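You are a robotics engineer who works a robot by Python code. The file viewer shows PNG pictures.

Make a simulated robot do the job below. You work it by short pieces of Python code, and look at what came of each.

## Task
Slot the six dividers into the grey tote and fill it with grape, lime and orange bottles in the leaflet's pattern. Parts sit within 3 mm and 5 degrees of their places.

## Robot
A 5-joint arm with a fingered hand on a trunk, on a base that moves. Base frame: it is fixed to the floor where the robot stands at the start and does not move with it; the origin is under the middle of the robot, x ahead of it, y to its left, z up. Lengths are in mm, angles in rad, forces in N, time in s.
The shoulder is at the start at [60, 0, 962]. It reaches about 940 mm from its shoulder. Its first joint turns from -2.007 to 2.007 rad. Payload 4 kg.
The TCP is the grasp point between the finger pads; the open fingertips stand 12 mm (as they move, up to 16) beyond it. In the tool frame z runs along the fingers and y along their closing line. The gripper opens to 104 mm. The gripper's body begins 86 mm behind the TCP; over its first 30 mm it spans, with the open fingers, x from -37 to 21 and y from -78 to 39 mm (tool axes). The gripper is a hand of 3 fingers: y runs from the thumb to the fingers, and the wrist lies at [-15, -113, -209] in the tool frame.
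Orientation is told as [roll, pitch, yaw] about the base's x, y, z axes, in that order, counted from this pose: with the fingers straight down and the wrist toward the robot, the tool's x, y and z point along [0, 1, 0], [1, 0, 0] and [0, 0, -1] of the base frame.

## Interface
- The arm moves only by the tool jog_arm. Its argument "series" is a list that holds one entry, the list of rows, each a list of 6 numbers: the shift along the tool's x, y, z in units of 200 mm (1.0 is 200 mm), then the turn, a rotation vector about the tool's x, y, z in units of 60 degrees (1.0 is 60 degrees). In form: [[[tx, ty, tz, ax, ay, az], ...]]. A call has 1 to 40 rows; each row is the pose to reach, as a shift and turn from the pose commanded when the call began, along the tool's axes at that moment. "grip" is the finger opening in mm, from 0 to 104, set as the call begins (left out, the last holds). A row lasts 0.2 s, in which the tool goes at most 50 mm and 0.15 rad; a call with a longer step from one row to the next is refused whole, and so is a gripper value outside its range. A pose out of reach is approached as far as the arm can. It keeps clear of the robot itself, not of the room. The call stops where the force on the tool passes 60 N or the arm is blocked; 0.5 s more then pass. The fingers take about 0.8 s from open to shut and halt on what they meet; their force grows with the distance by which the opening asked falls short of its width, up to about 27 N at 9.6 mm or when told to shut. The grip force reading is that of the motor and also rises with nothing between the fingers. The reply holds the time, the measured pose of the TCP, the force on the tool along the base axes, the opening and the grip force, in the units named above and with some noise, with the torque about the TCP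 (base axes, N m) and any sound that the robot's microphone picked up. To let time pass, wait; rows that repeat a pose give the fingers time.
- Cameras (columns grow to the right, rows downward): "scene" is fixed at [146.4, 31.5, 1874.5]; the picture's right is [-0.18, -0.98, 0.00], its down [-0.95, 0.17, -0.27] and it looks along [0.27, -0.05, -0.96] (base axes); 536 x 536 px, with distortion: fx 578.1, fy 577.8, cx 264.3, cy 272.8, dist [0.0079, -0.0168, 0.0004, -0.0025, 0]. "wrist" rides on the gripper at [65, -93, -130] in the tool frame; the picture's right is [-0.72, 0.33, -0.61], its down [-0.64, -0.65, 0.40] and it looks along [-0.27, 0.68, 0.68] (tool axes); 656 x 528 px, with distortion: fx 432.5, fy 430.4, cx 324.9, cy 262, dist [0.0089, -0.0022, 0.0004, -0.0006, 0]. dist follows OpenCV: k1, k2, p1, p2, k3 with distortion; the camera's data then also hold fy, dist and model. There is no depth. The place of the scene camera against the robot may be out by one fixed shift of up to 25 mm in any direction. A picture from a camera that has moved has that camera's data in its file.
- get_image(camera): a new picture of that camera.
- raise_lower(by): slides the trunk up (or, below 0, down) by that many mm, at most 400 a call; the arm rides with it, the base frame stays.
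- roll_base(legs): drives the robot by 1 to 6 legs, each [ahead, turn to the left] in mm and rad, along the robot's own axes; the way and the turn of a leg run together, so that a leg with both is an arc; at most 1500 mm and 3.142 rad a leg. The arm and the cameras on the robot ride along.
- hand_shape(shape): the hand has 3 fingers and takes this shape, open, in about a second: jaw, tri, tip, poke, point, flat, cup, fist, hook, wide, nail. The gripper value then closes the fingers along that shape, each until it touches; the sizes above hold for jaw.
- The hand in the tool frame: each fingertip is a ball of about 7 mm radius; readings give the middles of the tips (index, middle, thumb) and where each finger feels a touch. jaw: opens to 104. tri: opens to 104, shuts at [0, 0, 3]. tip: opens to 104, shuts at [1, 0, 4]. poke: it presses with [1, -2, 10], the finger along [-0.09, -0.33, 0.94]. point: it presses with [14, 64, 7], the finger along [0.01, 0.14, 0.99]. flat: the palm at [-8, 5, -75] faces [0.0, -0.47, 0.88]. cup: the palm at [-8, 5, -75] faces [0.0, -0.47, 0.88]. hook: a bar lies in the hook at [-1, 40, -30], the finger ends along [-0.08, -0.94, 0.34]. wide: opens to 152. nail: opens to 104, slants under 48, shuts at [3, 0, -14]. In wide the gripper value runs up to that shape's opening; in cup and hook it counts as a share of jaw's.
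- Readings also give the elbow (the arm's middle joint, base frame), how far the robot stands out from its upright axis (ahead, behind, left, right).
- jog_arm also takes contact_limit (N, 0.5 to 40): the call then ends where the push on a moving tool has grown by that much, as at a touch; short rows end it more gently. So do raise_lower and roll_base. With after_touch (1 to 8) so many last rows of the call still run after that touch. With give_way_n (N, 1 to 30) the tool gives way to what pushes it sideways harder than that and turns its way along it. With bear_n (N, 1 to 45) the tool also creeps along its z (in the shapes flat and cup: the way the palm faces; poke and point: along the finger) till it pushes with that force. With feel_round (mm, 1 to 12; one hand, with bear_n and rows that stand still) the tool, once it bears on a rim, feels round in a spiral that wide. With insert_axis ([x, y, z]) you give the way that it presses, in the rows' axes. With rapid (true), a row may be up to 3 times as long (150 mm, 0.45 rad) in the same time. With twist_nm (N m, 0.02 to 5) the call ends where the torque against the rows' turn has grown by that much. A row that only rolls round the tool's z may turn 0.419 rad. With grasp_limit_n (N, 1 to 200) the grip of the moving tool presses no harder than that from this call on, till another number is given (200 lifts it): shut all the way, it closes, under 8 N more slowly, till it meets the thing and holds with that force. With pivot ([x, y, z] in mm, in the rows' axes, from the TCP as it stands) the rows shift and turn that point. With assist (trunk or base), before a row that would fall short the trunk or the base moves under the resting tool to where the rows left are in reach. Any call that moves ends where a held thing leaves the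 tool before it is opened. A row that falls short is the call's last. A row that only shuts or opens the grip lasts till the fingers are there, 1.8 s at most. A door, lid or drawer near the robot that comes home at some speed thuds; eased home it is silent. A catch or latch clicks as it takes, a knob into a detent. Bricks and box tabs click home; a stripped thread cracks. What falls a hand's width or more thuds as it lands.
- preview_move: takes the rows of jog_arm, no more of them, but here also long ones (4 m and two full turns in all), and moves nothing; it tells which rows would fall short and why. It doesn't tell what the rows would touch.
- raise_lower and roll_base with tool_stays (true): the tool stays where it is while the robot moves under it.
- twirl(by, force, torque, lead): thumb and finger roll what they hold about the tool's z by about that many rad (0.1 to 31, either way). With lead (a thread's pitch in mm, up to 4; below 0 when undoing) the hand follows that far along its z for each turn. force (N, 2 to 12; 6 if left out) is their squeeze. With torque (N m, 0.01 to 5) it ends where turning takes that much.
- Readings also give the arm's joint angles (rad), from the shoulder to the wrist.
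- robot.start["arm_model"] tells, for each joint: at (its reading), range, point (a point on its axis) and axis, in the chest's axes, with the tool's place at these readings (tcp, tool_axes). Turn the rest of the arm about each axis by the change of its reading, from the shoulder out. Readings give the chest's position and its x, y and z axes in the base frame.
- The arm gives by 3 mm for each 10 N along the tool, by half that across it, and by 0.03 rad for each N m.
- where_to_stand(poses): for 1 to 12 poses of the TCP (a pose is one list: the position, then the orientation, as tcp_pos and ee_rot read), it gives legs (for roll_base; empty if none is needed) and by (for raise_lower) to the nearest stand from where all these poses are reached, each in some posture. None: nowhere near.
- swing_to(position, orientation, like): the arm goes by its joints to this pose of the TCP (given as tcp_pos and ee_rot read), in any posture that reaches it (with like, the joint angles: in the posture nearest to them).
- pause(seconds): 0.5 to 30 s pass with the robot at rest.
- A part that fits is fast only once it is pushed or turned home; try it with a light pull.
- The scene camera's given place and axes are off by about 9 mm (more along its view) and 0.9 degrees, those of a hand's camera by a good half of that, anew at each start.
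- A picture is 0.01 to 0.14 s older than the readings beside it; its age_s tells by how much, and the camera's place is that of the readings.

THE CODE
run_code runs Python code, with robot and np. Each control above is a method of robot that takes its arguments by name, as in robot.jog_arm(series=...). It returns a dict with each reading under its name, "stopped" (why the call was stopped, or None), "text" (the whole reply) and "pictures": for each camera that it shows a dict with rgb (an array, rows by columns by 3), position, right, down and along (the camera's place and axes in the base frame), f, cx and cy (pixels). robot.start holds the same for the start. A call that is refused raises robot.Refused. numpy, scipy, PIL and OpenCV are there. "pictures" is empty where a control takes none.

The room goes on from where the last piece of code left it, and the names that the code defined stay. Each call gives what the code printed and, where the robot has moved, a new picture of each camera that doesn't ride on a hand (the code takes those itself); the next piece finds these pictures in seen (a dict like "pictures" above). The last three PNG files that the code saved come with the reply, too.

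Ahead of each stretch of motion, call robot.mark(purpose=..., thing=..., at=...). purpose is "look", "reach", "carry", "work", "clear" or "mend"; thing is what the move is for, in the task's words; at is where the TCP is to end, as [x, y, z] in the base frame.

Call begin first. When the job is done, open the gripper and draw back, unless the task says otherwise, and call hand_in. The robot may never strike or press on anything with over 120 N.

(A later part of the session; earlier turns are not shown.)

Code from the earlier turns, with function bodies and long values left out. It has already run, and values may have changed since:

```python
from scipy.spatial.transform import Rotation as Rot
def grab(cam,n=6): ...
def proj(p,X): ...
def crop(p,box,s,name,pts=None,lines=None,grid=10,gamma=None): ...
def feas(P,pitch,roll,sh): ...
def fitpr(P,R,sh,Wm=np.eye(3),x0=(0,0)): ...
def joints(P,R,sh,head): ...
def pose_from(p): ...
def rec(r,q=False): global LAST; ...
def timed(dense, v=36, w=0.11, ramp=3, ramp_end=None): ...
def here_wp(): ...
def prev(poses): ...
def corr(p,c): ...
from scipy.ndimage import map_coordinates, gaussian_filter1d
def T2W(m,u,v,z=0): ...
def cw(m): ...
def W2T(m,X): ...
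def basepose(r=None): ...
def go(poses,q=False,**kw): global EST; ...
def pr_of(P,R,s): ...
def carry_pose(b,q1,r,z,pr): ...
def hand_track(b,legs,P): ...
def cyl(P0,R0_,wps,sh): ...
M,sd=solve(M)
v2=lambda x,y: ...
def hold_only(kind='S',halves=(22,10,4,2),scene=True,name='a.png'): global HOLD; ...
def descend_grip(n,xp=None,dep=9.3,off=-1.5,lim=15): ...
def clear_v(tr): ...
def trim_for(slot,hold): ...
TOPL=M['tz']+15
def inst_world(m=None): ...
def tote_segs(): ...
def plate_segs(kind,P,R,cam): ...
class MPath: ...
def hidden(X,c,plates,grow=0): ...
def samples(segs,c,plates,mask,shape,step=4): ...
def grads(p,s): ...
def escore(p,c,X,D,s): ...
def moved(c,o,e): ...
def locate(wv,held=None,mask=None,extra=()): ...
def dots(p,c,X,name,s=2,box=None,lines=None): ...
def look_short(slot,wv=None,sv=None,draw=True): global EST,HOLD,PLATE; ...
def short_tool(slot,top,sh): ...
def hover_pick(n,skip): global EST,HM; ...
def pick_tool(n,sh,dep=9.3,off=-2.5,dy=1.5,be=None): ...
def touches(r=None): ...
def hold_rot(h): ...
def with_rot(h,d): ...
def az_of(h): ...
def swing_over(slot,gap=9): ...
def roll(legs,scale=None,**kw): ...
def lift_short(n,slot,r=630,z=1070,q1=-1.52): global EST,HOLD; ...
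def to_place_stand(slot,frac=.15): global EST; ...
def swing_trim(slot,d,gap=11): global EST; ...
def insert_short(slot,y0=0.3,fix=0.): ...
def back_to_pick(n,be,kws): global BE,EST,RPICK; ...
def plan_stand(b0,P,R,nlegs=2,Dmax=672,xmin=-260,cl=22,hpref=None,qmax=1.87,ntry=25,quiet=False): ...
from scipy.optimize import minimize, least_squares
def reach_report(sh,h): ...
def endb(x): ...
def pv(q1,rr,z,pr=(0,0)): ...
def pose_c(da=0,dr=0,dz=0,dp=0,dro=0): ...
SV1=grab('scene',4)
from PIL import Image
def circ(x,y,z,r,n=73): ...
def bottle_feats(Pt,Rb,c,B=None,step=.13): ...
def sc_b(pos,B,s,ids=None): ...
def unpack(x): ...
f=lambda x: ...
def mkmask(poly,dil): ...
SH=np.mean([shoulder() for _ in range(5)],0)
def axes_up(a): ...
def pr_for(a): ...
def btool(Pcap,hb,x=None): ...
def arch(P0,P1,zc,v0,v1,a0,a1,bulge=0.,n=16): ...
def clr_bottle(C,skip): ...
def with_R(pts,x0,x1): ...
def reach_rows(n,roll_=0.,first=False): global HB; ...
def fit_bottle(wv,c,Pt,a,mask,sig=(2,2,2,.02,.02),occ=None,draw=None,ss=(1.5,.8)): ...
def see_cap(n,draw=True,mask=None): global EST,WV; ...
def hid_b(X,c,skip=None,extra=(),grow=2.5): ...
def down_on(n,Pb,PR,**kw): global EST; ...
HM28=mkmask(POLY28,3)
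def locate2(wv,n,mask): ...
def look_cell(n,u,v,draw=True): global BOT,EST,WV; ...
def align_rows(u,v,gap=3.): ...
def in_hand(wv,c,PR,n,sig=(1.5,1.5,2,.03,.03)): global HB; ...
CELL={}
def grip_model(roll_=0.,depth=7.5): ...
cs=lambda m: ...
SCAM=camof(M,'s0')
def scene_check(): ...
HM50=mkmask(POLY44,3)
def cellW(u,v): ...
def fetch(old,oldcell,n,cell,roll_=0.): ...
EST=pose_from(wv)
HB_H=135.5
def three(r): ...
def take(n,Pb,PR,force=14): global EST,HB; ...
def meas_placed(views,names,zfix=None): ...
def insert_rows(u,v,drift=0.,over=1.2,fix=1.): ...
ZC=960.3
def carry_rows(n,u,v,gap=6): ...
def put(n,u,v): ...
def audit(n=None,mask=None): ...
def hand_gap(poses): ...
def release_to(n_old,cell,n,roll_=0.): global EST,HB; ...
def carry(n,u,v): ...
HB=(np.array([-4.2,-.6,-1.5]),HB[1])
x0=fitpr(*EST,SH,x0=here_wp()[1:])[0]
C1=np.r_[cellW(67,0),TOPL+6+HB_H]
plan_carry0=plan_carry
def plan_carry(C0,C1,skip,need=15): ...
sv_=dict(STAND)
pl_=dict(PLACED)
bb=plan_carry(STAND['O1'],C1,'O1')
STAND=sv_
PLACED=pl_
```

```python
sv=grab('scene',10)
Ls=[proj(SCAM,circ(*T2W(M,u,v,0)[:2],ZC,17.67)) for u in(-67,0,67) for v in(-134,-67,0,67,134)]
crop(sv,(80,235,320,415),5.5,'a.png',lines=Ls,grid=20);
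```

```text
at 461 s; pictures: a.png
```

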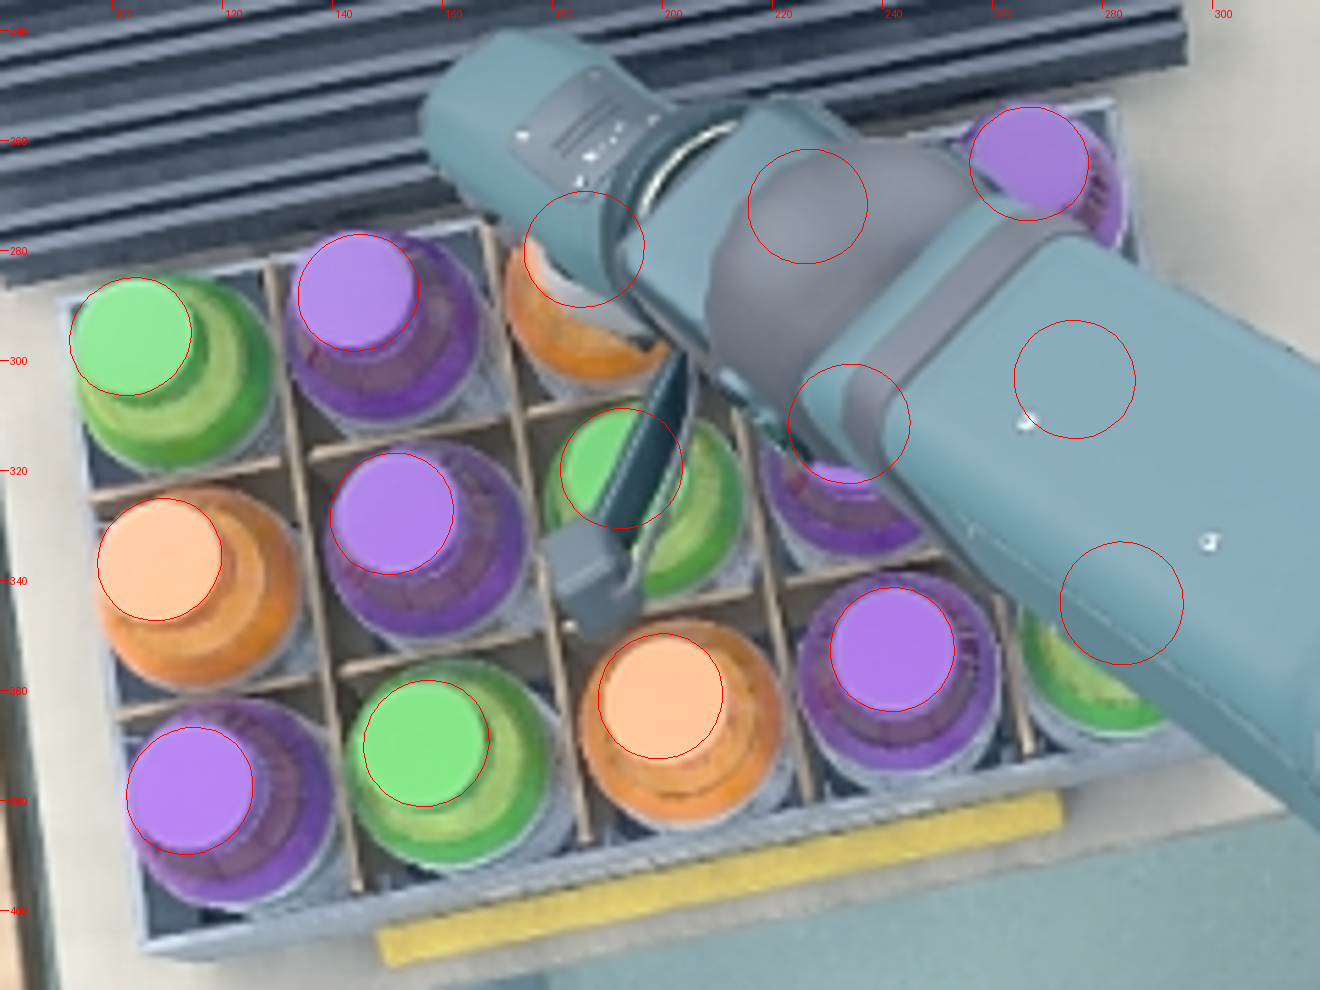

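```python
STAND['P1']=np.r_[T2W(M,67+1.55,67+2.1,0)[:2],ZC]; PLACED.pop('P1')
side=EST[1]@[0,(HB[0][1]+.4)*.7,0]; hb=grip_model(0.); P1_,R1_,x1=btool(STAND['P1'],hb); x0=fitpr(*EST,SH,x0=here_wp()[1:])[0]
dense=with_R(arch(EST[0]+side,P1_+[0,0,27],EST[0][2]+36,19,2,30,30),x0,x1); rows=[EST]+timed(dense,v=28,w=.08,ramp=2,ramp_end=3)
print([p.round().tolist() for p,_ in rows]); t=prev(rows); assert 'short' not in t,t
PLACED['O1']=np.r_[cellW(67,0),ZC]; STAND.pop('O1'); CELL['O1']=(67,0); HB=hb
robot.mark(purpose="mend",thing="grape bottle",at=[float(v) for v in P1_])
r=go(rows,grip=45)
def see_in_tote(n,draw=True):
    wv=grab('wrist',6); c,PR,X0=locate2(wv,None,HM50); pl=inst_world()
    Pb,ab,X,sc=fit_bottle(wv,c,STAND[n],np.array([0,0,1.]),HM50,sig=(2,2,.7,.002,.002),occ=lambda X:hid_b(X,c,skip=n)|hidden(X,c,pl,grow=2.))
    print('  cap',Pb.round(1),'off nominal',(W2T(M,Pb)[:2]-CELL[n]).round(2),'score',round(sc,2),'in tool',(PR[1].T@(Pb-PR[0])).round(1))
    if draw: dots(wv,c,np.r_[X0,X],'a.png',s=2)
    return Pb,PR,sc
Pb,PR,sc=see_in_tote('P1')
sv=grab('scene',8); meas_placed([(sv,SCAM,None,None)],list(PLACED)); crop(sv,(80,235,320,415),5.5,'b.png',lines=Ls,grid=20);
```

```text
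[[421.0, 104.0, 958.0], [420.0, 103.0, 965.0], [420.0, 103.0, 980.0], [420.0, 121.0, 992.0], [420.0, 142.0, 994.0], [420.0, 159.0, 992.0], [420.0, 169.0, 988.0], [420.0, 171.0, 983.0]]
t 463.5 stop None P [421.6 169.  983.3] rd [420.0, 168.2, 982.1] e [-0.0036, 0.0026, 0.7001] F [0.3, -0.1, 0.4] T [0.0, 0.0, -0.02] open 45.1 gf 0.0
    ["joints allow a turn about the tool's z of: [0.0, 0.0]"]
    rows 8 err [ 0.5 -2.1 -0.3] [-0.22  0.02  0.  ] tips [[5.9, 29.3, 3.9], [-12.3, 30.4, 3.5], [0.3, -31.2, 2.8]]
  locate [-0.45  0.76 -3.02  0.47 -0.57 -0.21] n 101 score 1.19 -> 1.9
  cap [422.  168.6 959.8] off nominal [1.57 2.41] score 1.62 in tool [-1.4 -0.1 20.4]
  P4 (-67, 134) off nominal [ 1.46 -0.21] = 1.47 cap z 960.0 views [40]
  P3 (67, -134) off nominal [ 1.46 -0.66] = 1.6 cap z 960.3 views [40]
  G3 (67, 134) off nominal [0.52 0.24] = 0.57 cap z 960.3 views [40]
  G4 (-67, 67) off nominal [0.47 1.93] = 1.98 cap z 960.3 views [40]
  G1 (67, -67) off nominal [ 1.25 -1.94] = 2.31 cap z 960.3 views [40]
  O4 (0, 134) off nominal [-0.48  0.41] = 0.64 cap z 960.3 views [40]
  O2 (-67, 0) off nominal [-1.84 -1.5 ] = 2.37 cap z 960.3 views [40]
  O3 (0, -134) off nominal [ 5.48 -4.21] = 6.91 cap z 960.3 views [40]
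at 463 s; pictures: scene, a.png, b.png
```

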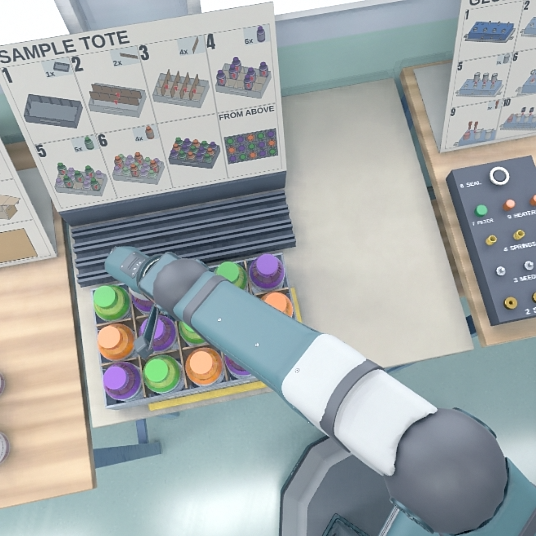

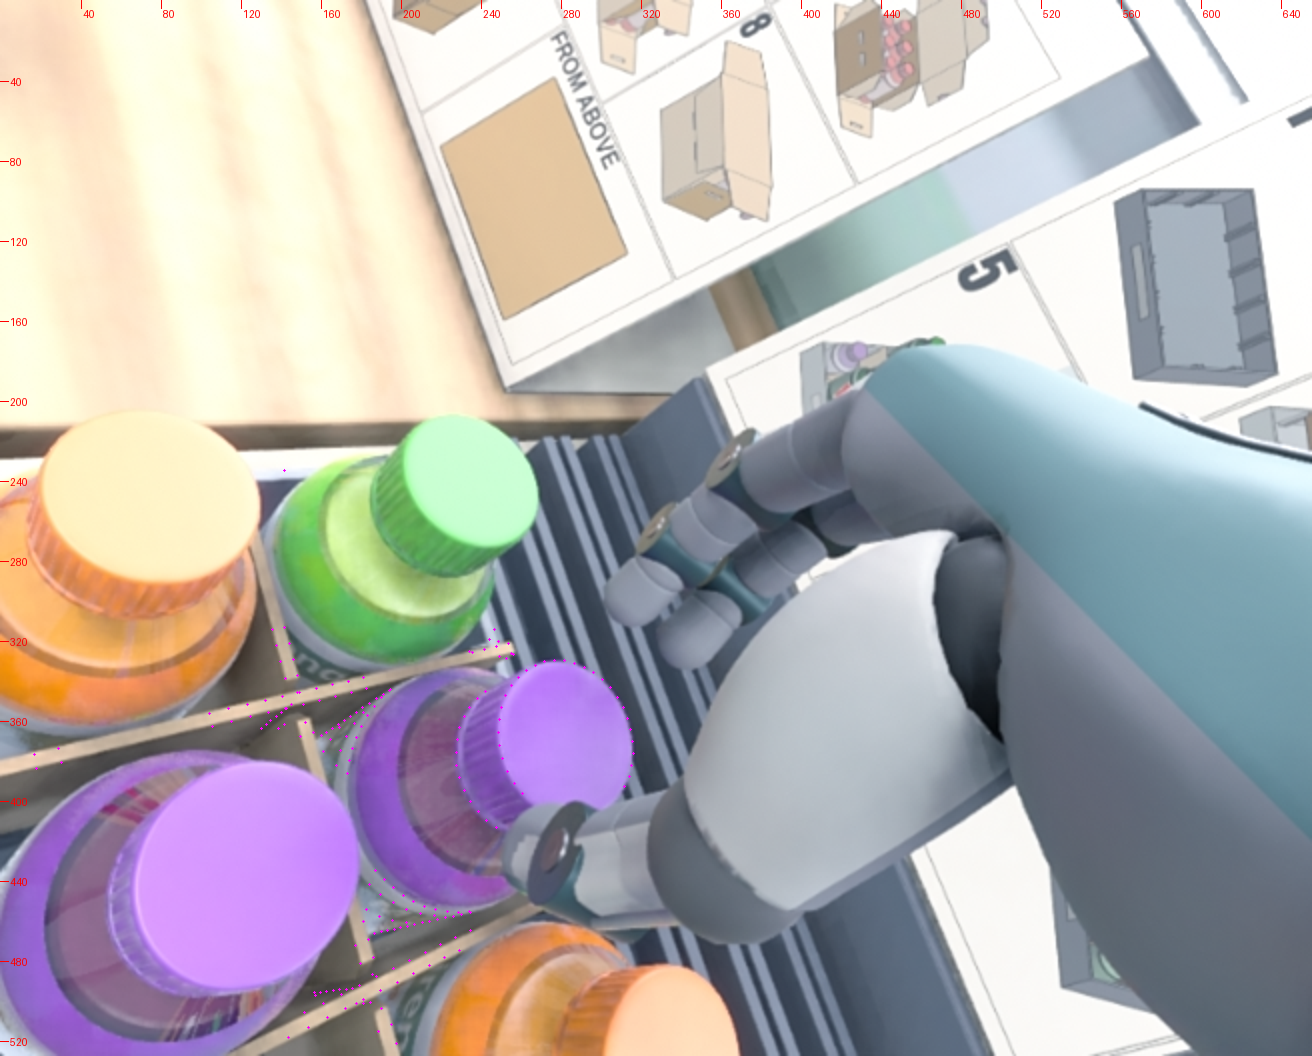

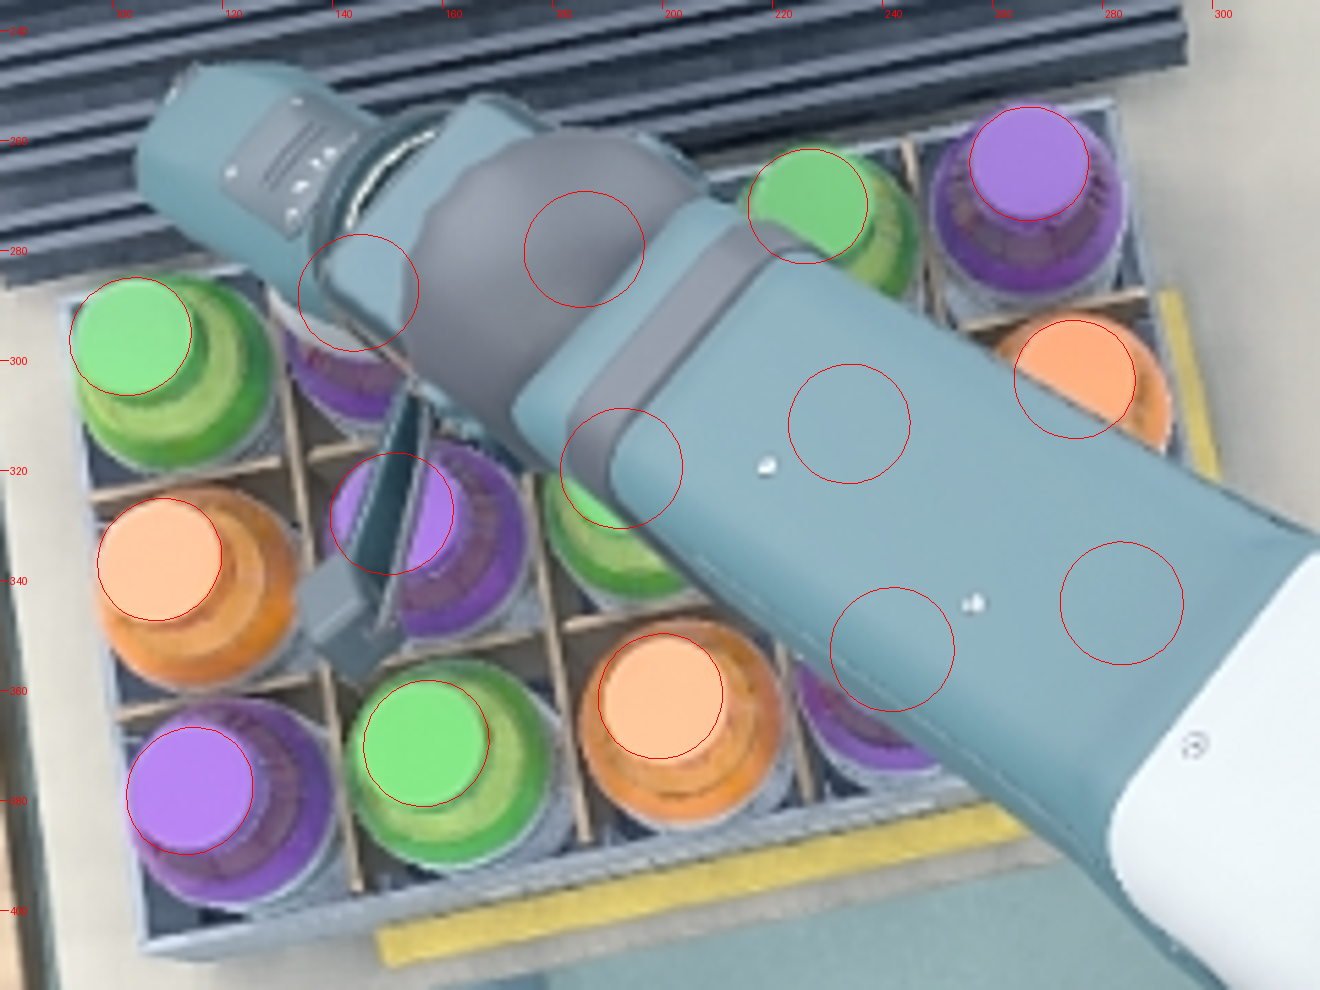

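```python
def cap_rel(n):
    wv=grab('wrist',6); c=corr(wv,cw(M)); PR=pose_from(wv); pl=inst_world()
    Pb,ab,X,sc=fit_bottle(wv,c,STAND[n],np.array([0,0,1.]),HM50,sig=(2,2,2,.002,.002),occ=lambda X:hid_b(X,c,skip=n)|hidden(X,c,pl,grow=2.))
    print('  cap',Pb.round(1),'score',round(sc,2),'in tool',(PR[1].T@(Pb-PR[0])).round(1),'wanted',HB[0].round(1)); return Pb,PR,sc
Pb,PR,sc=cap_rel('P1'); EST=(PR[0],Rot.from_matrix([PR[1],EST[1]]).mean().as_matrix())
P1_,R1_,x1=btool(Pb,HB); dz=EST[0][2]-P1_[2]; print(dz)
pts=[P1_+[0,0,z] for z in np.linspace(dz-4.8,0,int(np.ceil((dz-4.8)/5))+1)]
r=go([(p,feas(p,*x1,SH)[0]) for p in pts],contact_limit=3); assert not r['stopped']
Pb,PR,sc=cap_rel('P1'); e=PR[1].T@(Pb-PR[0])-HB[0]; assert sc>1.2 and np.abs(e).max()<2.6
r=robot.jog_arm(series=[[[0,0,0,0,0,0]]],grip=0,grasp_limit_n=14); rec(r)
look_cell('P1',67,67)
```

```text
cap [422.8 167.9 962. ] score 1.61 in tool [-1.6  0.3 21.3] wanted [-2.9 -0.3 -4.3]
25.605893059973482
t 465.1 stop None P [422.1 170.1 955.5] rd [421.1, 169.2, 954.8] e [-0.0009, 0.0033, 0.6998] F [-0.2, 0.8, 0.4] T [-0.02, -0.03, 0.02] open 45.1 gf 0.1
    ["joints allow a turn about the tool's z of: [0.0, 0.0]"]
    rows 6 err [ 0.4 -0.7 -2.5] [-0.16  0.1   0.07] tips [[5.9, 29.3, 3.9], [-12.3, 30.4, 3.5], [0.3, -31.2, 2.8]]
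  cap [422.5 167.3 960.1] score 1.5 in tool [-2.4 -1.5 -4.5] wanted [-2.9 -0.3 -4.3]
t 466.2 stop None P [421.9 170.3 955.7] rd [421.0, 169.2, 954.9] e [-0.0009, 0.0029, 0.6999] F [-1.0, 0.7, 0.1] T [0.0, -0.03, 0.01] open 29.6 gf 9.5
    ['mean force: [-0.08, -0.25, 0.4]', 'touch: [[4.0, 14.5, 4.1], [-10.0, 15.2, 3.8], [-0.8, -19.0, 3.4]]', "joints allow a turn about the tool's z of: [0.0, 0.0]"]
  locate [ 0.34  1.25 -1.8   0.58 -0.88 -0.13] n 87 score 1.24 -> 2.04
  held [-2.63 -0.9  -3.83] axis in tool deg [-0.16  0.23] world tilt [0.32 0.14] score 1.48 cap z 957.7
  bottom off [2.03 2.08] over dividers -87.5 cap off [2.79 2.41]
at 466 s; pictures: scene, a.png
```

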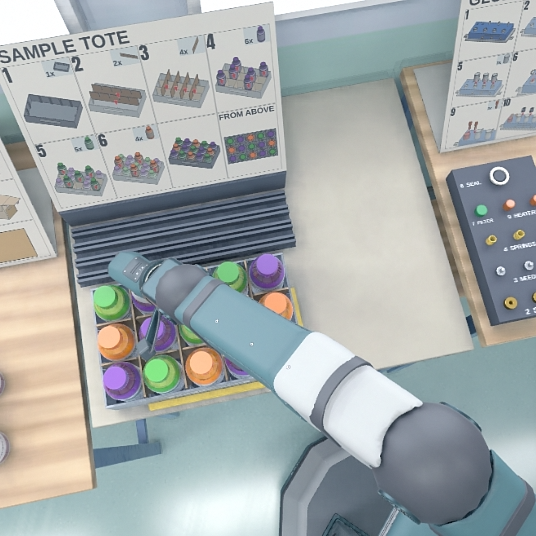

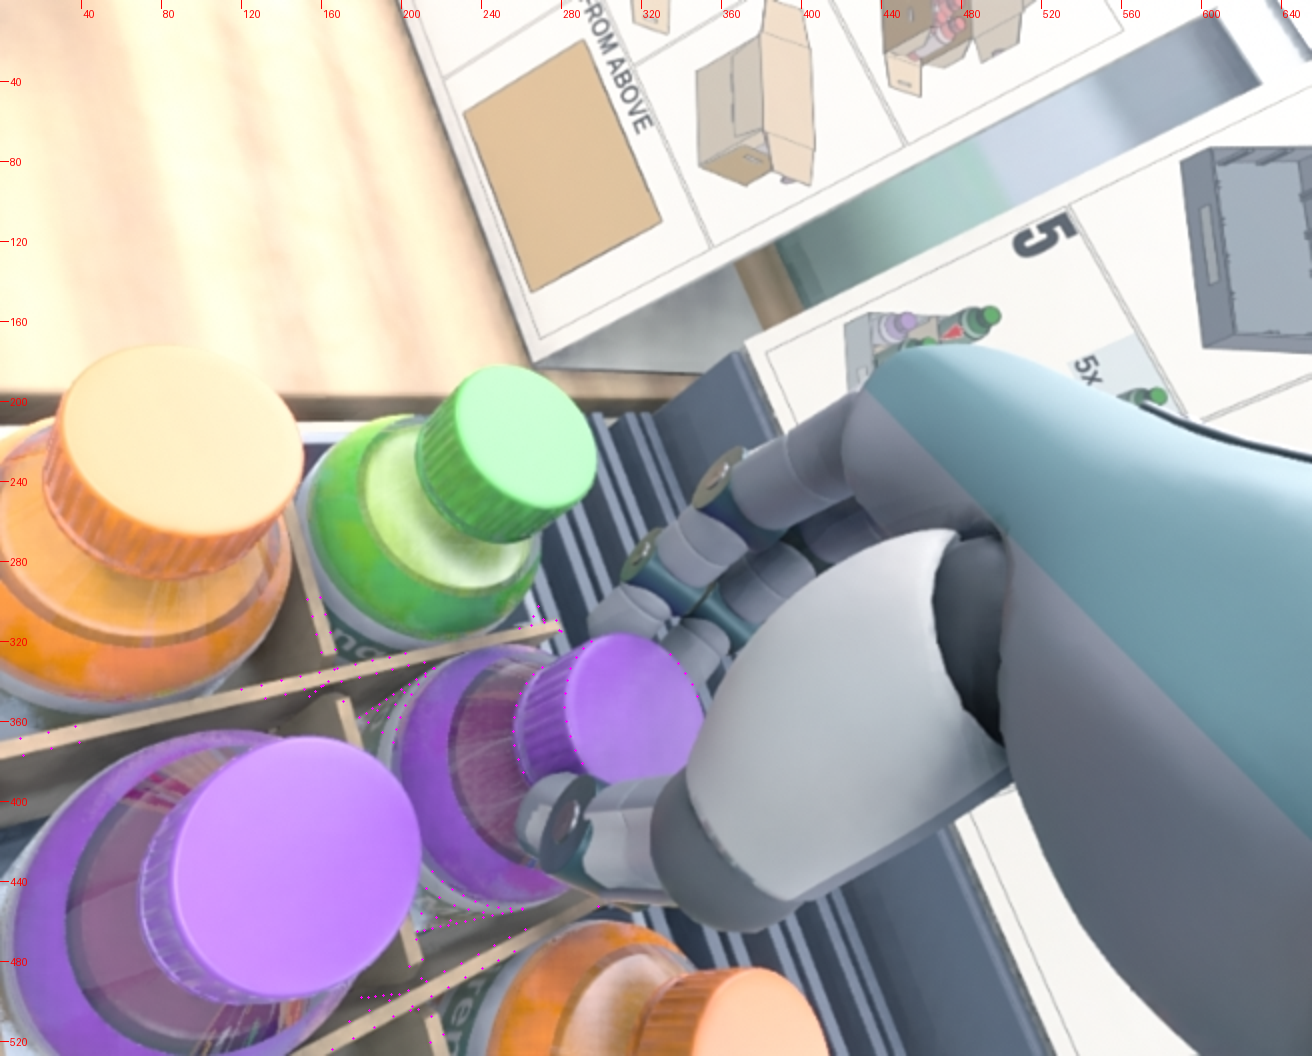

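```python
KNOWN={'G3':(.3,0.),'O4':(-.5,.5),'P5':(.15,-1.6)}
def locate3(wv,mask,held):
    P,R=pose_from(wv); c0=corr(wv,cw(M)); pl=inst_world(); XX=[];DD=[]
    for n,o in KNOWN.items():
        p=np.r_[T2W(M,CELL[n][0]+o[0],CELL[n][1]+o[1],0)[:2],ZC]; X,D,I=bottle_feats(p,np.eye(3),c0); q=proj(c0,X)
        k=(q[:,0]>5)&(q[:,0]<650)&(q[:,1]>5)&(q[:,1]<522); qi=np.clip(q.astype(int),0,[655,527]); k&=(mask[qi[:,1],qi[:,0]]==0)&(I<=2)&~(hid_b(X,c0,skip=n)|hidden(X,c0,pl,grow=2.)); XX.append(X[k]); DD.append(D[k])
    X=np.concatenate(XX); D=np.concatenate(DD); sg=np.array([1.5,1.5,1.5,2.2,2.2,2.2]); e=np.zeros(6)
    for s in(2.5,1.5,.9): e=minimize(lambda e:-escore(wv,moved(c0,P,e*sg),X,D,s).sum()*.5+.5*e@e,e,method='BFGS',options=dict(eps=.01,maxiter=30)).x
    e=e*sg; print('  locate3',e.round(2),len(X),escore(wv,moved(c0,P,e),X,D,.9).mean().round(2)); return moved(c0,P,e),(P+e[:3],Rot.from_rotvec(e[3:]/1000).as_matrix()@R)
def held_off(wv):
    c,PR=locate3(wv,HM28,'P1'); Pf,af,X,sc=in_hand(wv,c,PR,'P1'); print('  cap off nominal',(W2T(M,Pf)[:2]-[67,67]).round(2),'mid',(W2T(M,Pf-af*70)[:2]-[67,67]).round(2),'bottom',(W2T(M,Pf-af*HB_H)[:2]-[67,67]).round(2)); return PR,Pf,af
EST,Pf,af=held_off(WV); P0,R0c=EST; x0=fitpr(P0,R0c,SH,x0=here_wp()[1:])[0]
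dxy=np.array([-1.2,-2.4]); pts=[P0+[0,0,3],P0+[*dxy*.5,5.5],P0+[*dxy,5.5],P0+[*dxy,3],P0+[*dxy,.5],P0+[*dxy,-.8]]
EST=(P0,feas(P0,*x0,SH)[0])
r=go([(p,feas(p,*x0,SH)[0]) for p in pts],contact_limit=6)
WV=grab('wrist',6); EST,Pf,af=held_off(WV)
```

```text
locate3 [-0.76  0.74  1.08  0.26 -3.82  1.22] 219 1.56
  held [-2.71 -1.   -3.78] axis in tool deg [-0.21  0.15] world tilt [0.12 0.07] score 1.49 cap z 960.6
  cap off nominal [1.76 2.08] mid [1.62 2.  ] bottom [1.48 1.93]
t 467.9 stop None P [418.3 167.3 956. ] rd [417.8, 166.5, 956.6] e [0.0003, 0.0024, 0.6992] F [-0.1, 0.6, 1.3] T [-0.01, -0.03, -0.04] open 29.0 gf 9.7
    ['time: 467.9', 'tcp_pos: [417.8, 166.5, 956.6]', 'ee_rot: [-0.001, 0.001, 0.698]', 'force: [-0.1, 0.6, 1.3]', 'wrist_torque: [-0.01, -0.03, -0.04]', 'opening: 29.0', 'gripper_force: 9.7', 'shape: jaw', 'fingertips: [[6.4, 18.9, 4.1], [-10.8, 19.6, 4.5], [0.8, -23.9, 3.0]]', 'touch: [[4.0, 14.8, 4.1], [-10.3, 15.2, 4.1], [-1.0, -19.1, 2.7]]', 'joint angles: [-1.47, 0.862, 0.0, 1.372, 0.0, 0.264, 0.0]', 'elbow: [111.6, -111.8, 1357.5]', "joints allow a turn about the tool's z of: [0.0, 0.0]", 'trunk travel left (down, up): [-675.0, 315.0]', 'robot x, y, heading: [-153.2, -250.2, -0.771]', 'stands out: [286.0, 286.0, 753.0, 326.0]', 'chest position: [-149.4, -251.1, 1161.3]', 'chest axes: [[0.7173, -0.6968, 0.0001], [0.6968, 0.7173, -0.0002], [0.0001, 0.0002, 1.0]]']
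    rows 6 err [-1.9 -1.7  0.3] [ 0.01  0.16 -0.09] tips [[6.4, 18.9, 4.1], [-10.8, 19.6, 4.5], [0.8, -23.9, 3.0]]
  locate3 [-0.04  0.95  0.36  0.88 -5.03  1.6 ] 233 1.57
  held [-2.85 -1.08 -4.25] axis in tool deg [-0.47 -0.03] world tilt [ 0.11 -0.35] score 1.57 cap z 960.6
  cap off nominal [-1.14 -0.79] mid [-1.28 -0.36] bottom [-1.4   0.05]
at 468 s; pictures: scene
```

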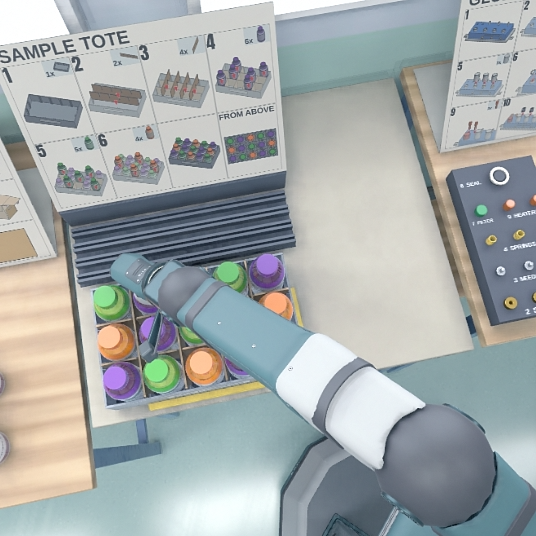

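```python
PLACED['P1']=np.r_[cellW(67,67),ZC]; STAND.pop('P1')
side=EST[1]@[0,(HB[0][1]+.4)*.7,0]; x0=fitpr(*EST,SH,x0=here_wp()[1:])[0]; Pend=np.array([310.,-225.,1060.])
dense=with_R(arch(EST[0]+side,Pend,1060.,24,0,130,.01),x0,np.zeros(2)); rows=[EST]+timed(dense,v=40,w=.11,ramp=3,ramp_end=4)
print([p.round().tolist() for p,_ in rows]); t=prev(rows); assert 'short' not in t,t
robot.mark(purpose="clear",thing="grape bottle",at=[float(v) for v in Pend])
r=go(rows,grip=45)
sv=grab('scene',12); res=meas_placed([(sv,SCAM,None,None)],sorted(PLACED)); crop(sv,(80,235,320,415),5.5,'b.png',lines=Ls,grid=20)
wv=grab('wrist',6); Image.fromarray(wv['rgb']).resize((1312,1056),Image.LANCZOS).save('a.png')
```

```text
[[418.0, 168.0, 956.0], [418.0, 168.0, 966.0], [418.0, 168.0, 984.0], [415.0, 158.0, 1011.0], [408.0, 132.0, 1036.0], [399.0, 99.0, 1051.0], [389.0, 64.0, 1059.0], [379.0, 28.0, 1060.0], [370.0, -8.0, 1060.0], [360.0, -44.0, 1060.0], [350.0, -80.0, 1060.0], [340.0, -117.0, 1060.0], [330.0, -153.0, 1060.0], [322.0, -182.0, 1060.0], [316.0, -203.0, 1060.0], [312.0, -218.0, 1060.0], [310.0, -225.0, 1060.0]]
t 472.4 stop None P [ 308.  -225.2 1060.9] rd [306.6, -224.6, 1060.5] e [0.0019, -0.0003, 0.1231] F [0.1, 0.0, -0.2] T [0.01, 0.0, -0.02] open 44.7 gf 0.0
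    ['time: 472.4', 'tcp_pos: [306.6, -224.6, 1060.5]', 'ee_rot: [0.003, 0.0, 0.123]', 'force: [0.1, 0.0, -0.2]', 'wrist_torque: [0.01, 0.0, -0.02]', 'opening: 44.7', 'gripper_force: 0.0', 'shape: jaw', 'fingertips: [[5.8, 30.2, 4.1], [-10.9, 29.4, 3.5], [-0.4, -31.5, 3.1]]', 'joint angles: [-0.897, -0.009, 0.0, 2.393, 0.0, 0.112, 0.005]', 'elbow: [-71.4, -288.0, 1500.0]', "joints allow a turn about the tool's z of: [0.0, 0.0]", 'trunk travel left (down, up): [-675.0, 315.0]', 'robot x, y, heading: [-153.2, -250.2, -0.771]', 'stands out: [365.0, 286.0, 389.0, 326.0]', 'chest position: [-149.3, -251.2, 1161.3]', 'chest axes: [[0.7172, -0.6968, 0.0], [0.6968, 0.7172, -0.0002], [0.0002, 0.0001, 1.0]]']
    rows 17 err [-2.7  0.1  0.7] [ 0.14  0.01 -0.04] tips [[5.8, 30.2, 4.1], [-10.9, 29.4, 3.5], [-0.4, -31.5, 3.1]]
  G1 (67, -67) off nominal [ 1.   -2.16] = 2.38 cap z 960.3 views [40]
  G2 (-67, -134) off nominal [-1.11 -0.3 ] = 1.15 cap z 960.3 views [40]
  G3 (67, 134) off nominal [-0.08 -0.75] = 0.75 cap z 960.3 views [40]
  G4 (-67, 67) off nominal [0.47 1.91] = 1.97 cap z 960.3 views [40]
  G5 (0, 0) off nominal [-0.69 -1.26] = 1.44 cap z 960.3 views [40]
  O1 (67, 0) off nominal [0.78 0.44] = 0.89 cap z 960.3 views [40]
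  O2 (-67, 0) off nominal [-1.84 -1.51] = 2.38 cap z 960.3 views [40]
  O3 (0, -134) off nominal [ 1.28 -0.57] = 1.41 cap z 960.3 views [40]
  O4 (0, 134) off nominal [-0.51  0.41] = 0.66 cap z 960.3 views [40]
  P1 (67, 67) off nominal [-1.69 -0.27] = 1.71 cap z 960.3 views [40]
  P2 (0, -67) off nominal [-1.43 -1.43] = 2.02 cap z 960.3 views [40]
  P3 (67, -134) off nominal [ 1.44 -0.57] = 1.55 cap z 960.3 views [40]
  P4 (-67, 134) off nominal [ 1.44 -0.26] = 1.46 cap z 960.0 views [40]
  P5 (0, 67) off nominal [ 0.1  -1.87] = 1.88 cap z 960.0 views [40]
  P6 (-67, -67) off nominal [-0.52 -0.45] = 0.69 cap z 960.3 views [40]
at 472 s; pictures: scene, b.png, a.png
```

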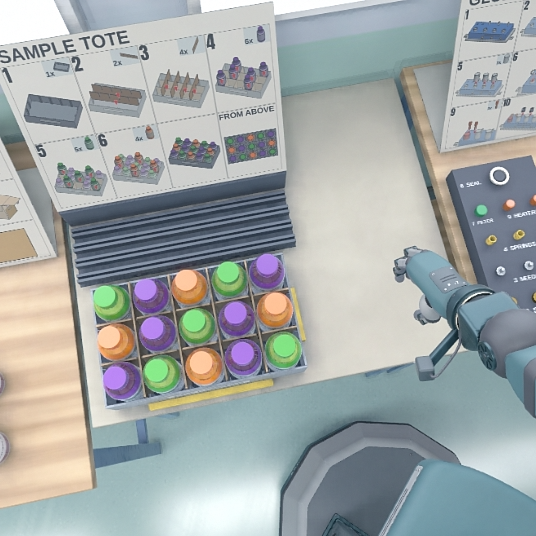

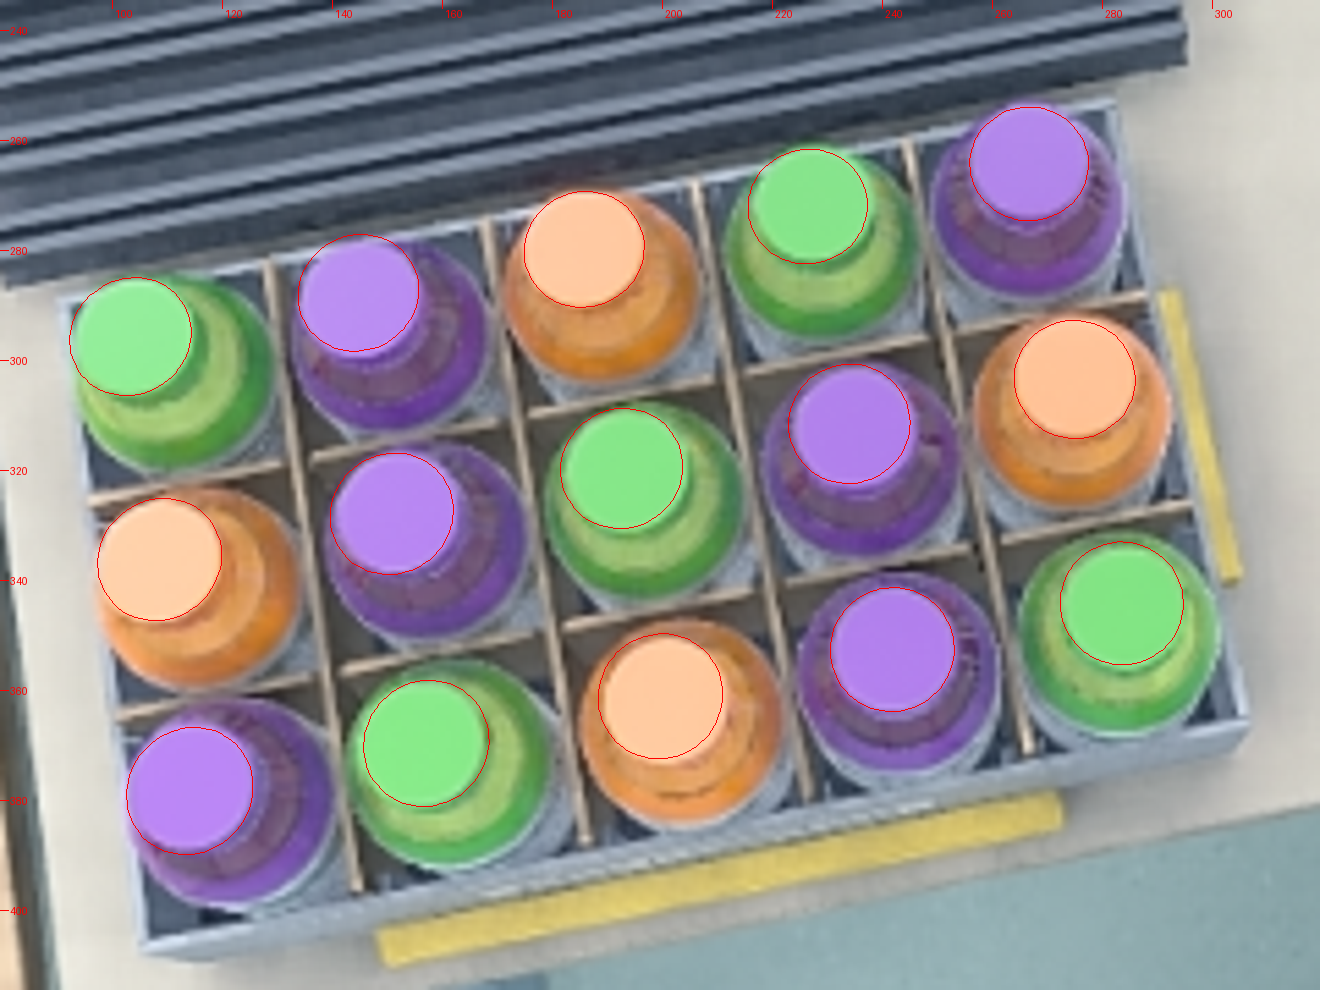

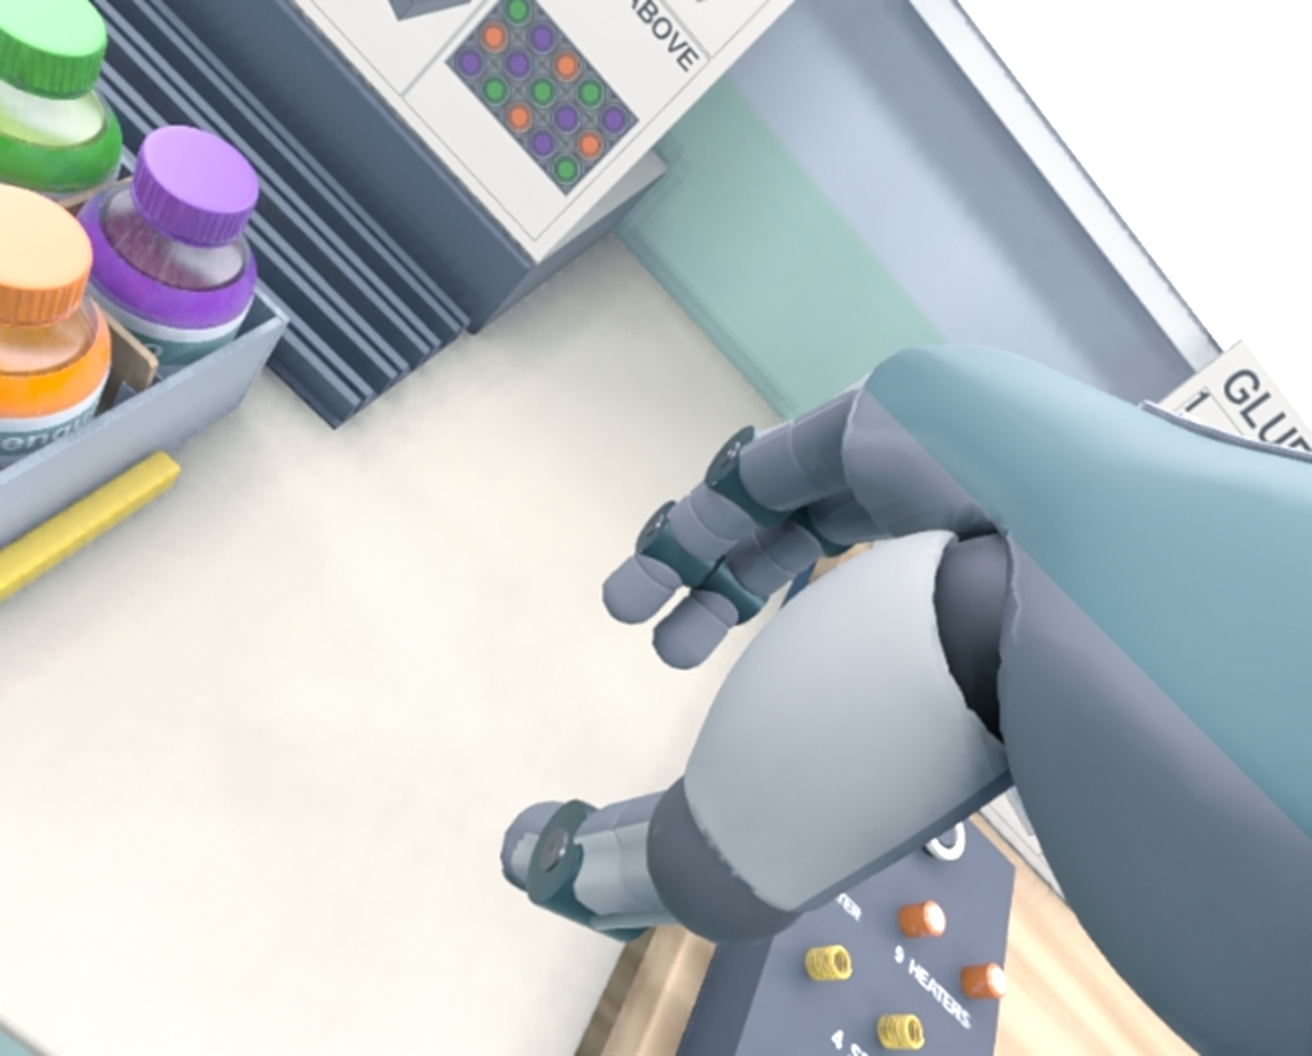

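```python
def ridge(A,B,nrm):
    X=np.linspace(A,B,120); k=~hid_b(X,SCAM,grow=2.); X=X[k]; a=sv['rgb'].astype(float); g=a[...,0]+a[...,1]*.3-a[...,2]*.3; ds=np.arange(-4,4.01,.1); s=[]
    for d in ds: q=proj(SCAM,X+np.array(nrm)*d); s.append(map_coordinates(g,[q[:,1],q[:,0]],order=3).mean())
    return round(float(ds[np.argmax(s)]),1),len(X)
for v in(100.5,33.5,-33.5,-100.5): print('short',v,[ridge(T2W(M,a,v,15),T2W(M,b_,v,15),[0,1,0]) for a,b_ in((-92,-5),(5,92))])
for u in(-33.5,33.5): print('long',u,[ridge(T2W(M,u,a,15),T2W(M,u,b_,15),[1,0,0]) for a,b_ in((-158,-5),(5,158))])
X=np.concatenate([np.linspace(A,B,60) for A,B in tote_segs()[:8]]); D=np.concatenate([np.tile((B-A)/np.linalg.norm(B-A),(60,1)) for A,B in tote_segs()[:8]]); k=~hid_b(X,SCAM)
p0=robot.start['pictures']['scene']
for nm,pic in(('before bottles',SV1),('now',sv)):
    print('tote shift',nm,minimize(lambda e:-escore(pic,SCAM,X[k]+[e[0],e[1],0],D[k],.7).sum(),[0,0],method='Nelder-Mead',options=dict(initial_simplex=[[0,0],[.7,0],[0,.7]])).x.round(2))
Image.fromarray(np.hstack([p0['rgb'],sv['rgb']]).astype(np.uint8)).resize((1608,804),Image.LANCZOS).save('a.png')
```

```text
short 100.5 [(0.7, 120), (0.8, 120)]
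short 33.5 [(-0.5, 120), (-0.4, 120)]
short -33.5 [(-0.1, 120), (0.2, 120)]
short -100.5 [(-0.6, 120), (-0.5, 120)]
long -33.5 [(-0.2, 120), (0.0, 120)]
long 33.5 [(-0.5, 116), (-0.6, 118)]
tote shift before bottles [-0.06  0.25]
tote shift now [-0.09 -0.33]
at 472 s; pictures: a.png
```

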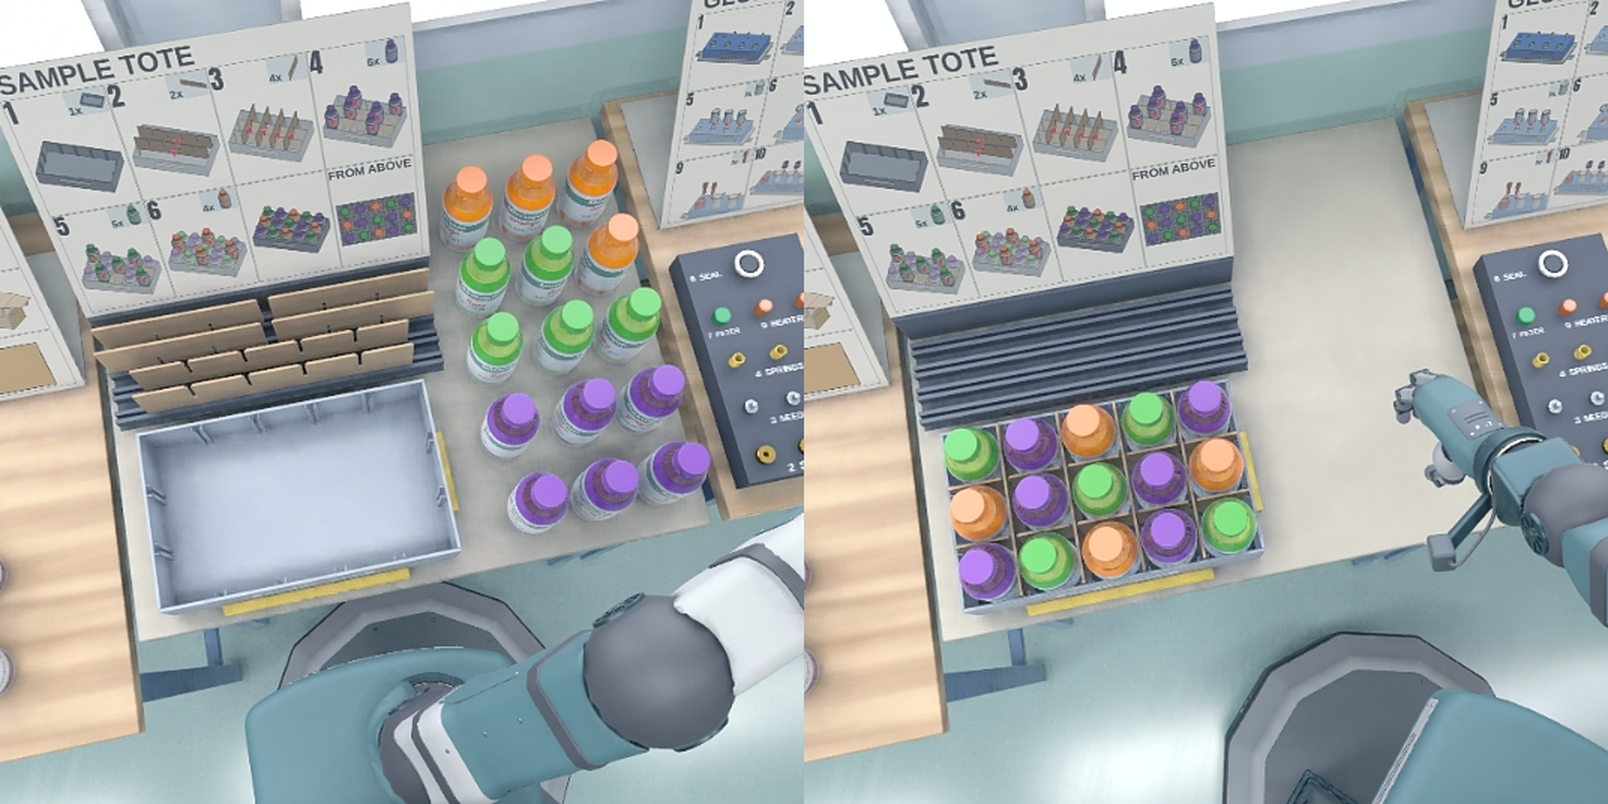

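Request:
hand_in()

```text
Handed in.
```

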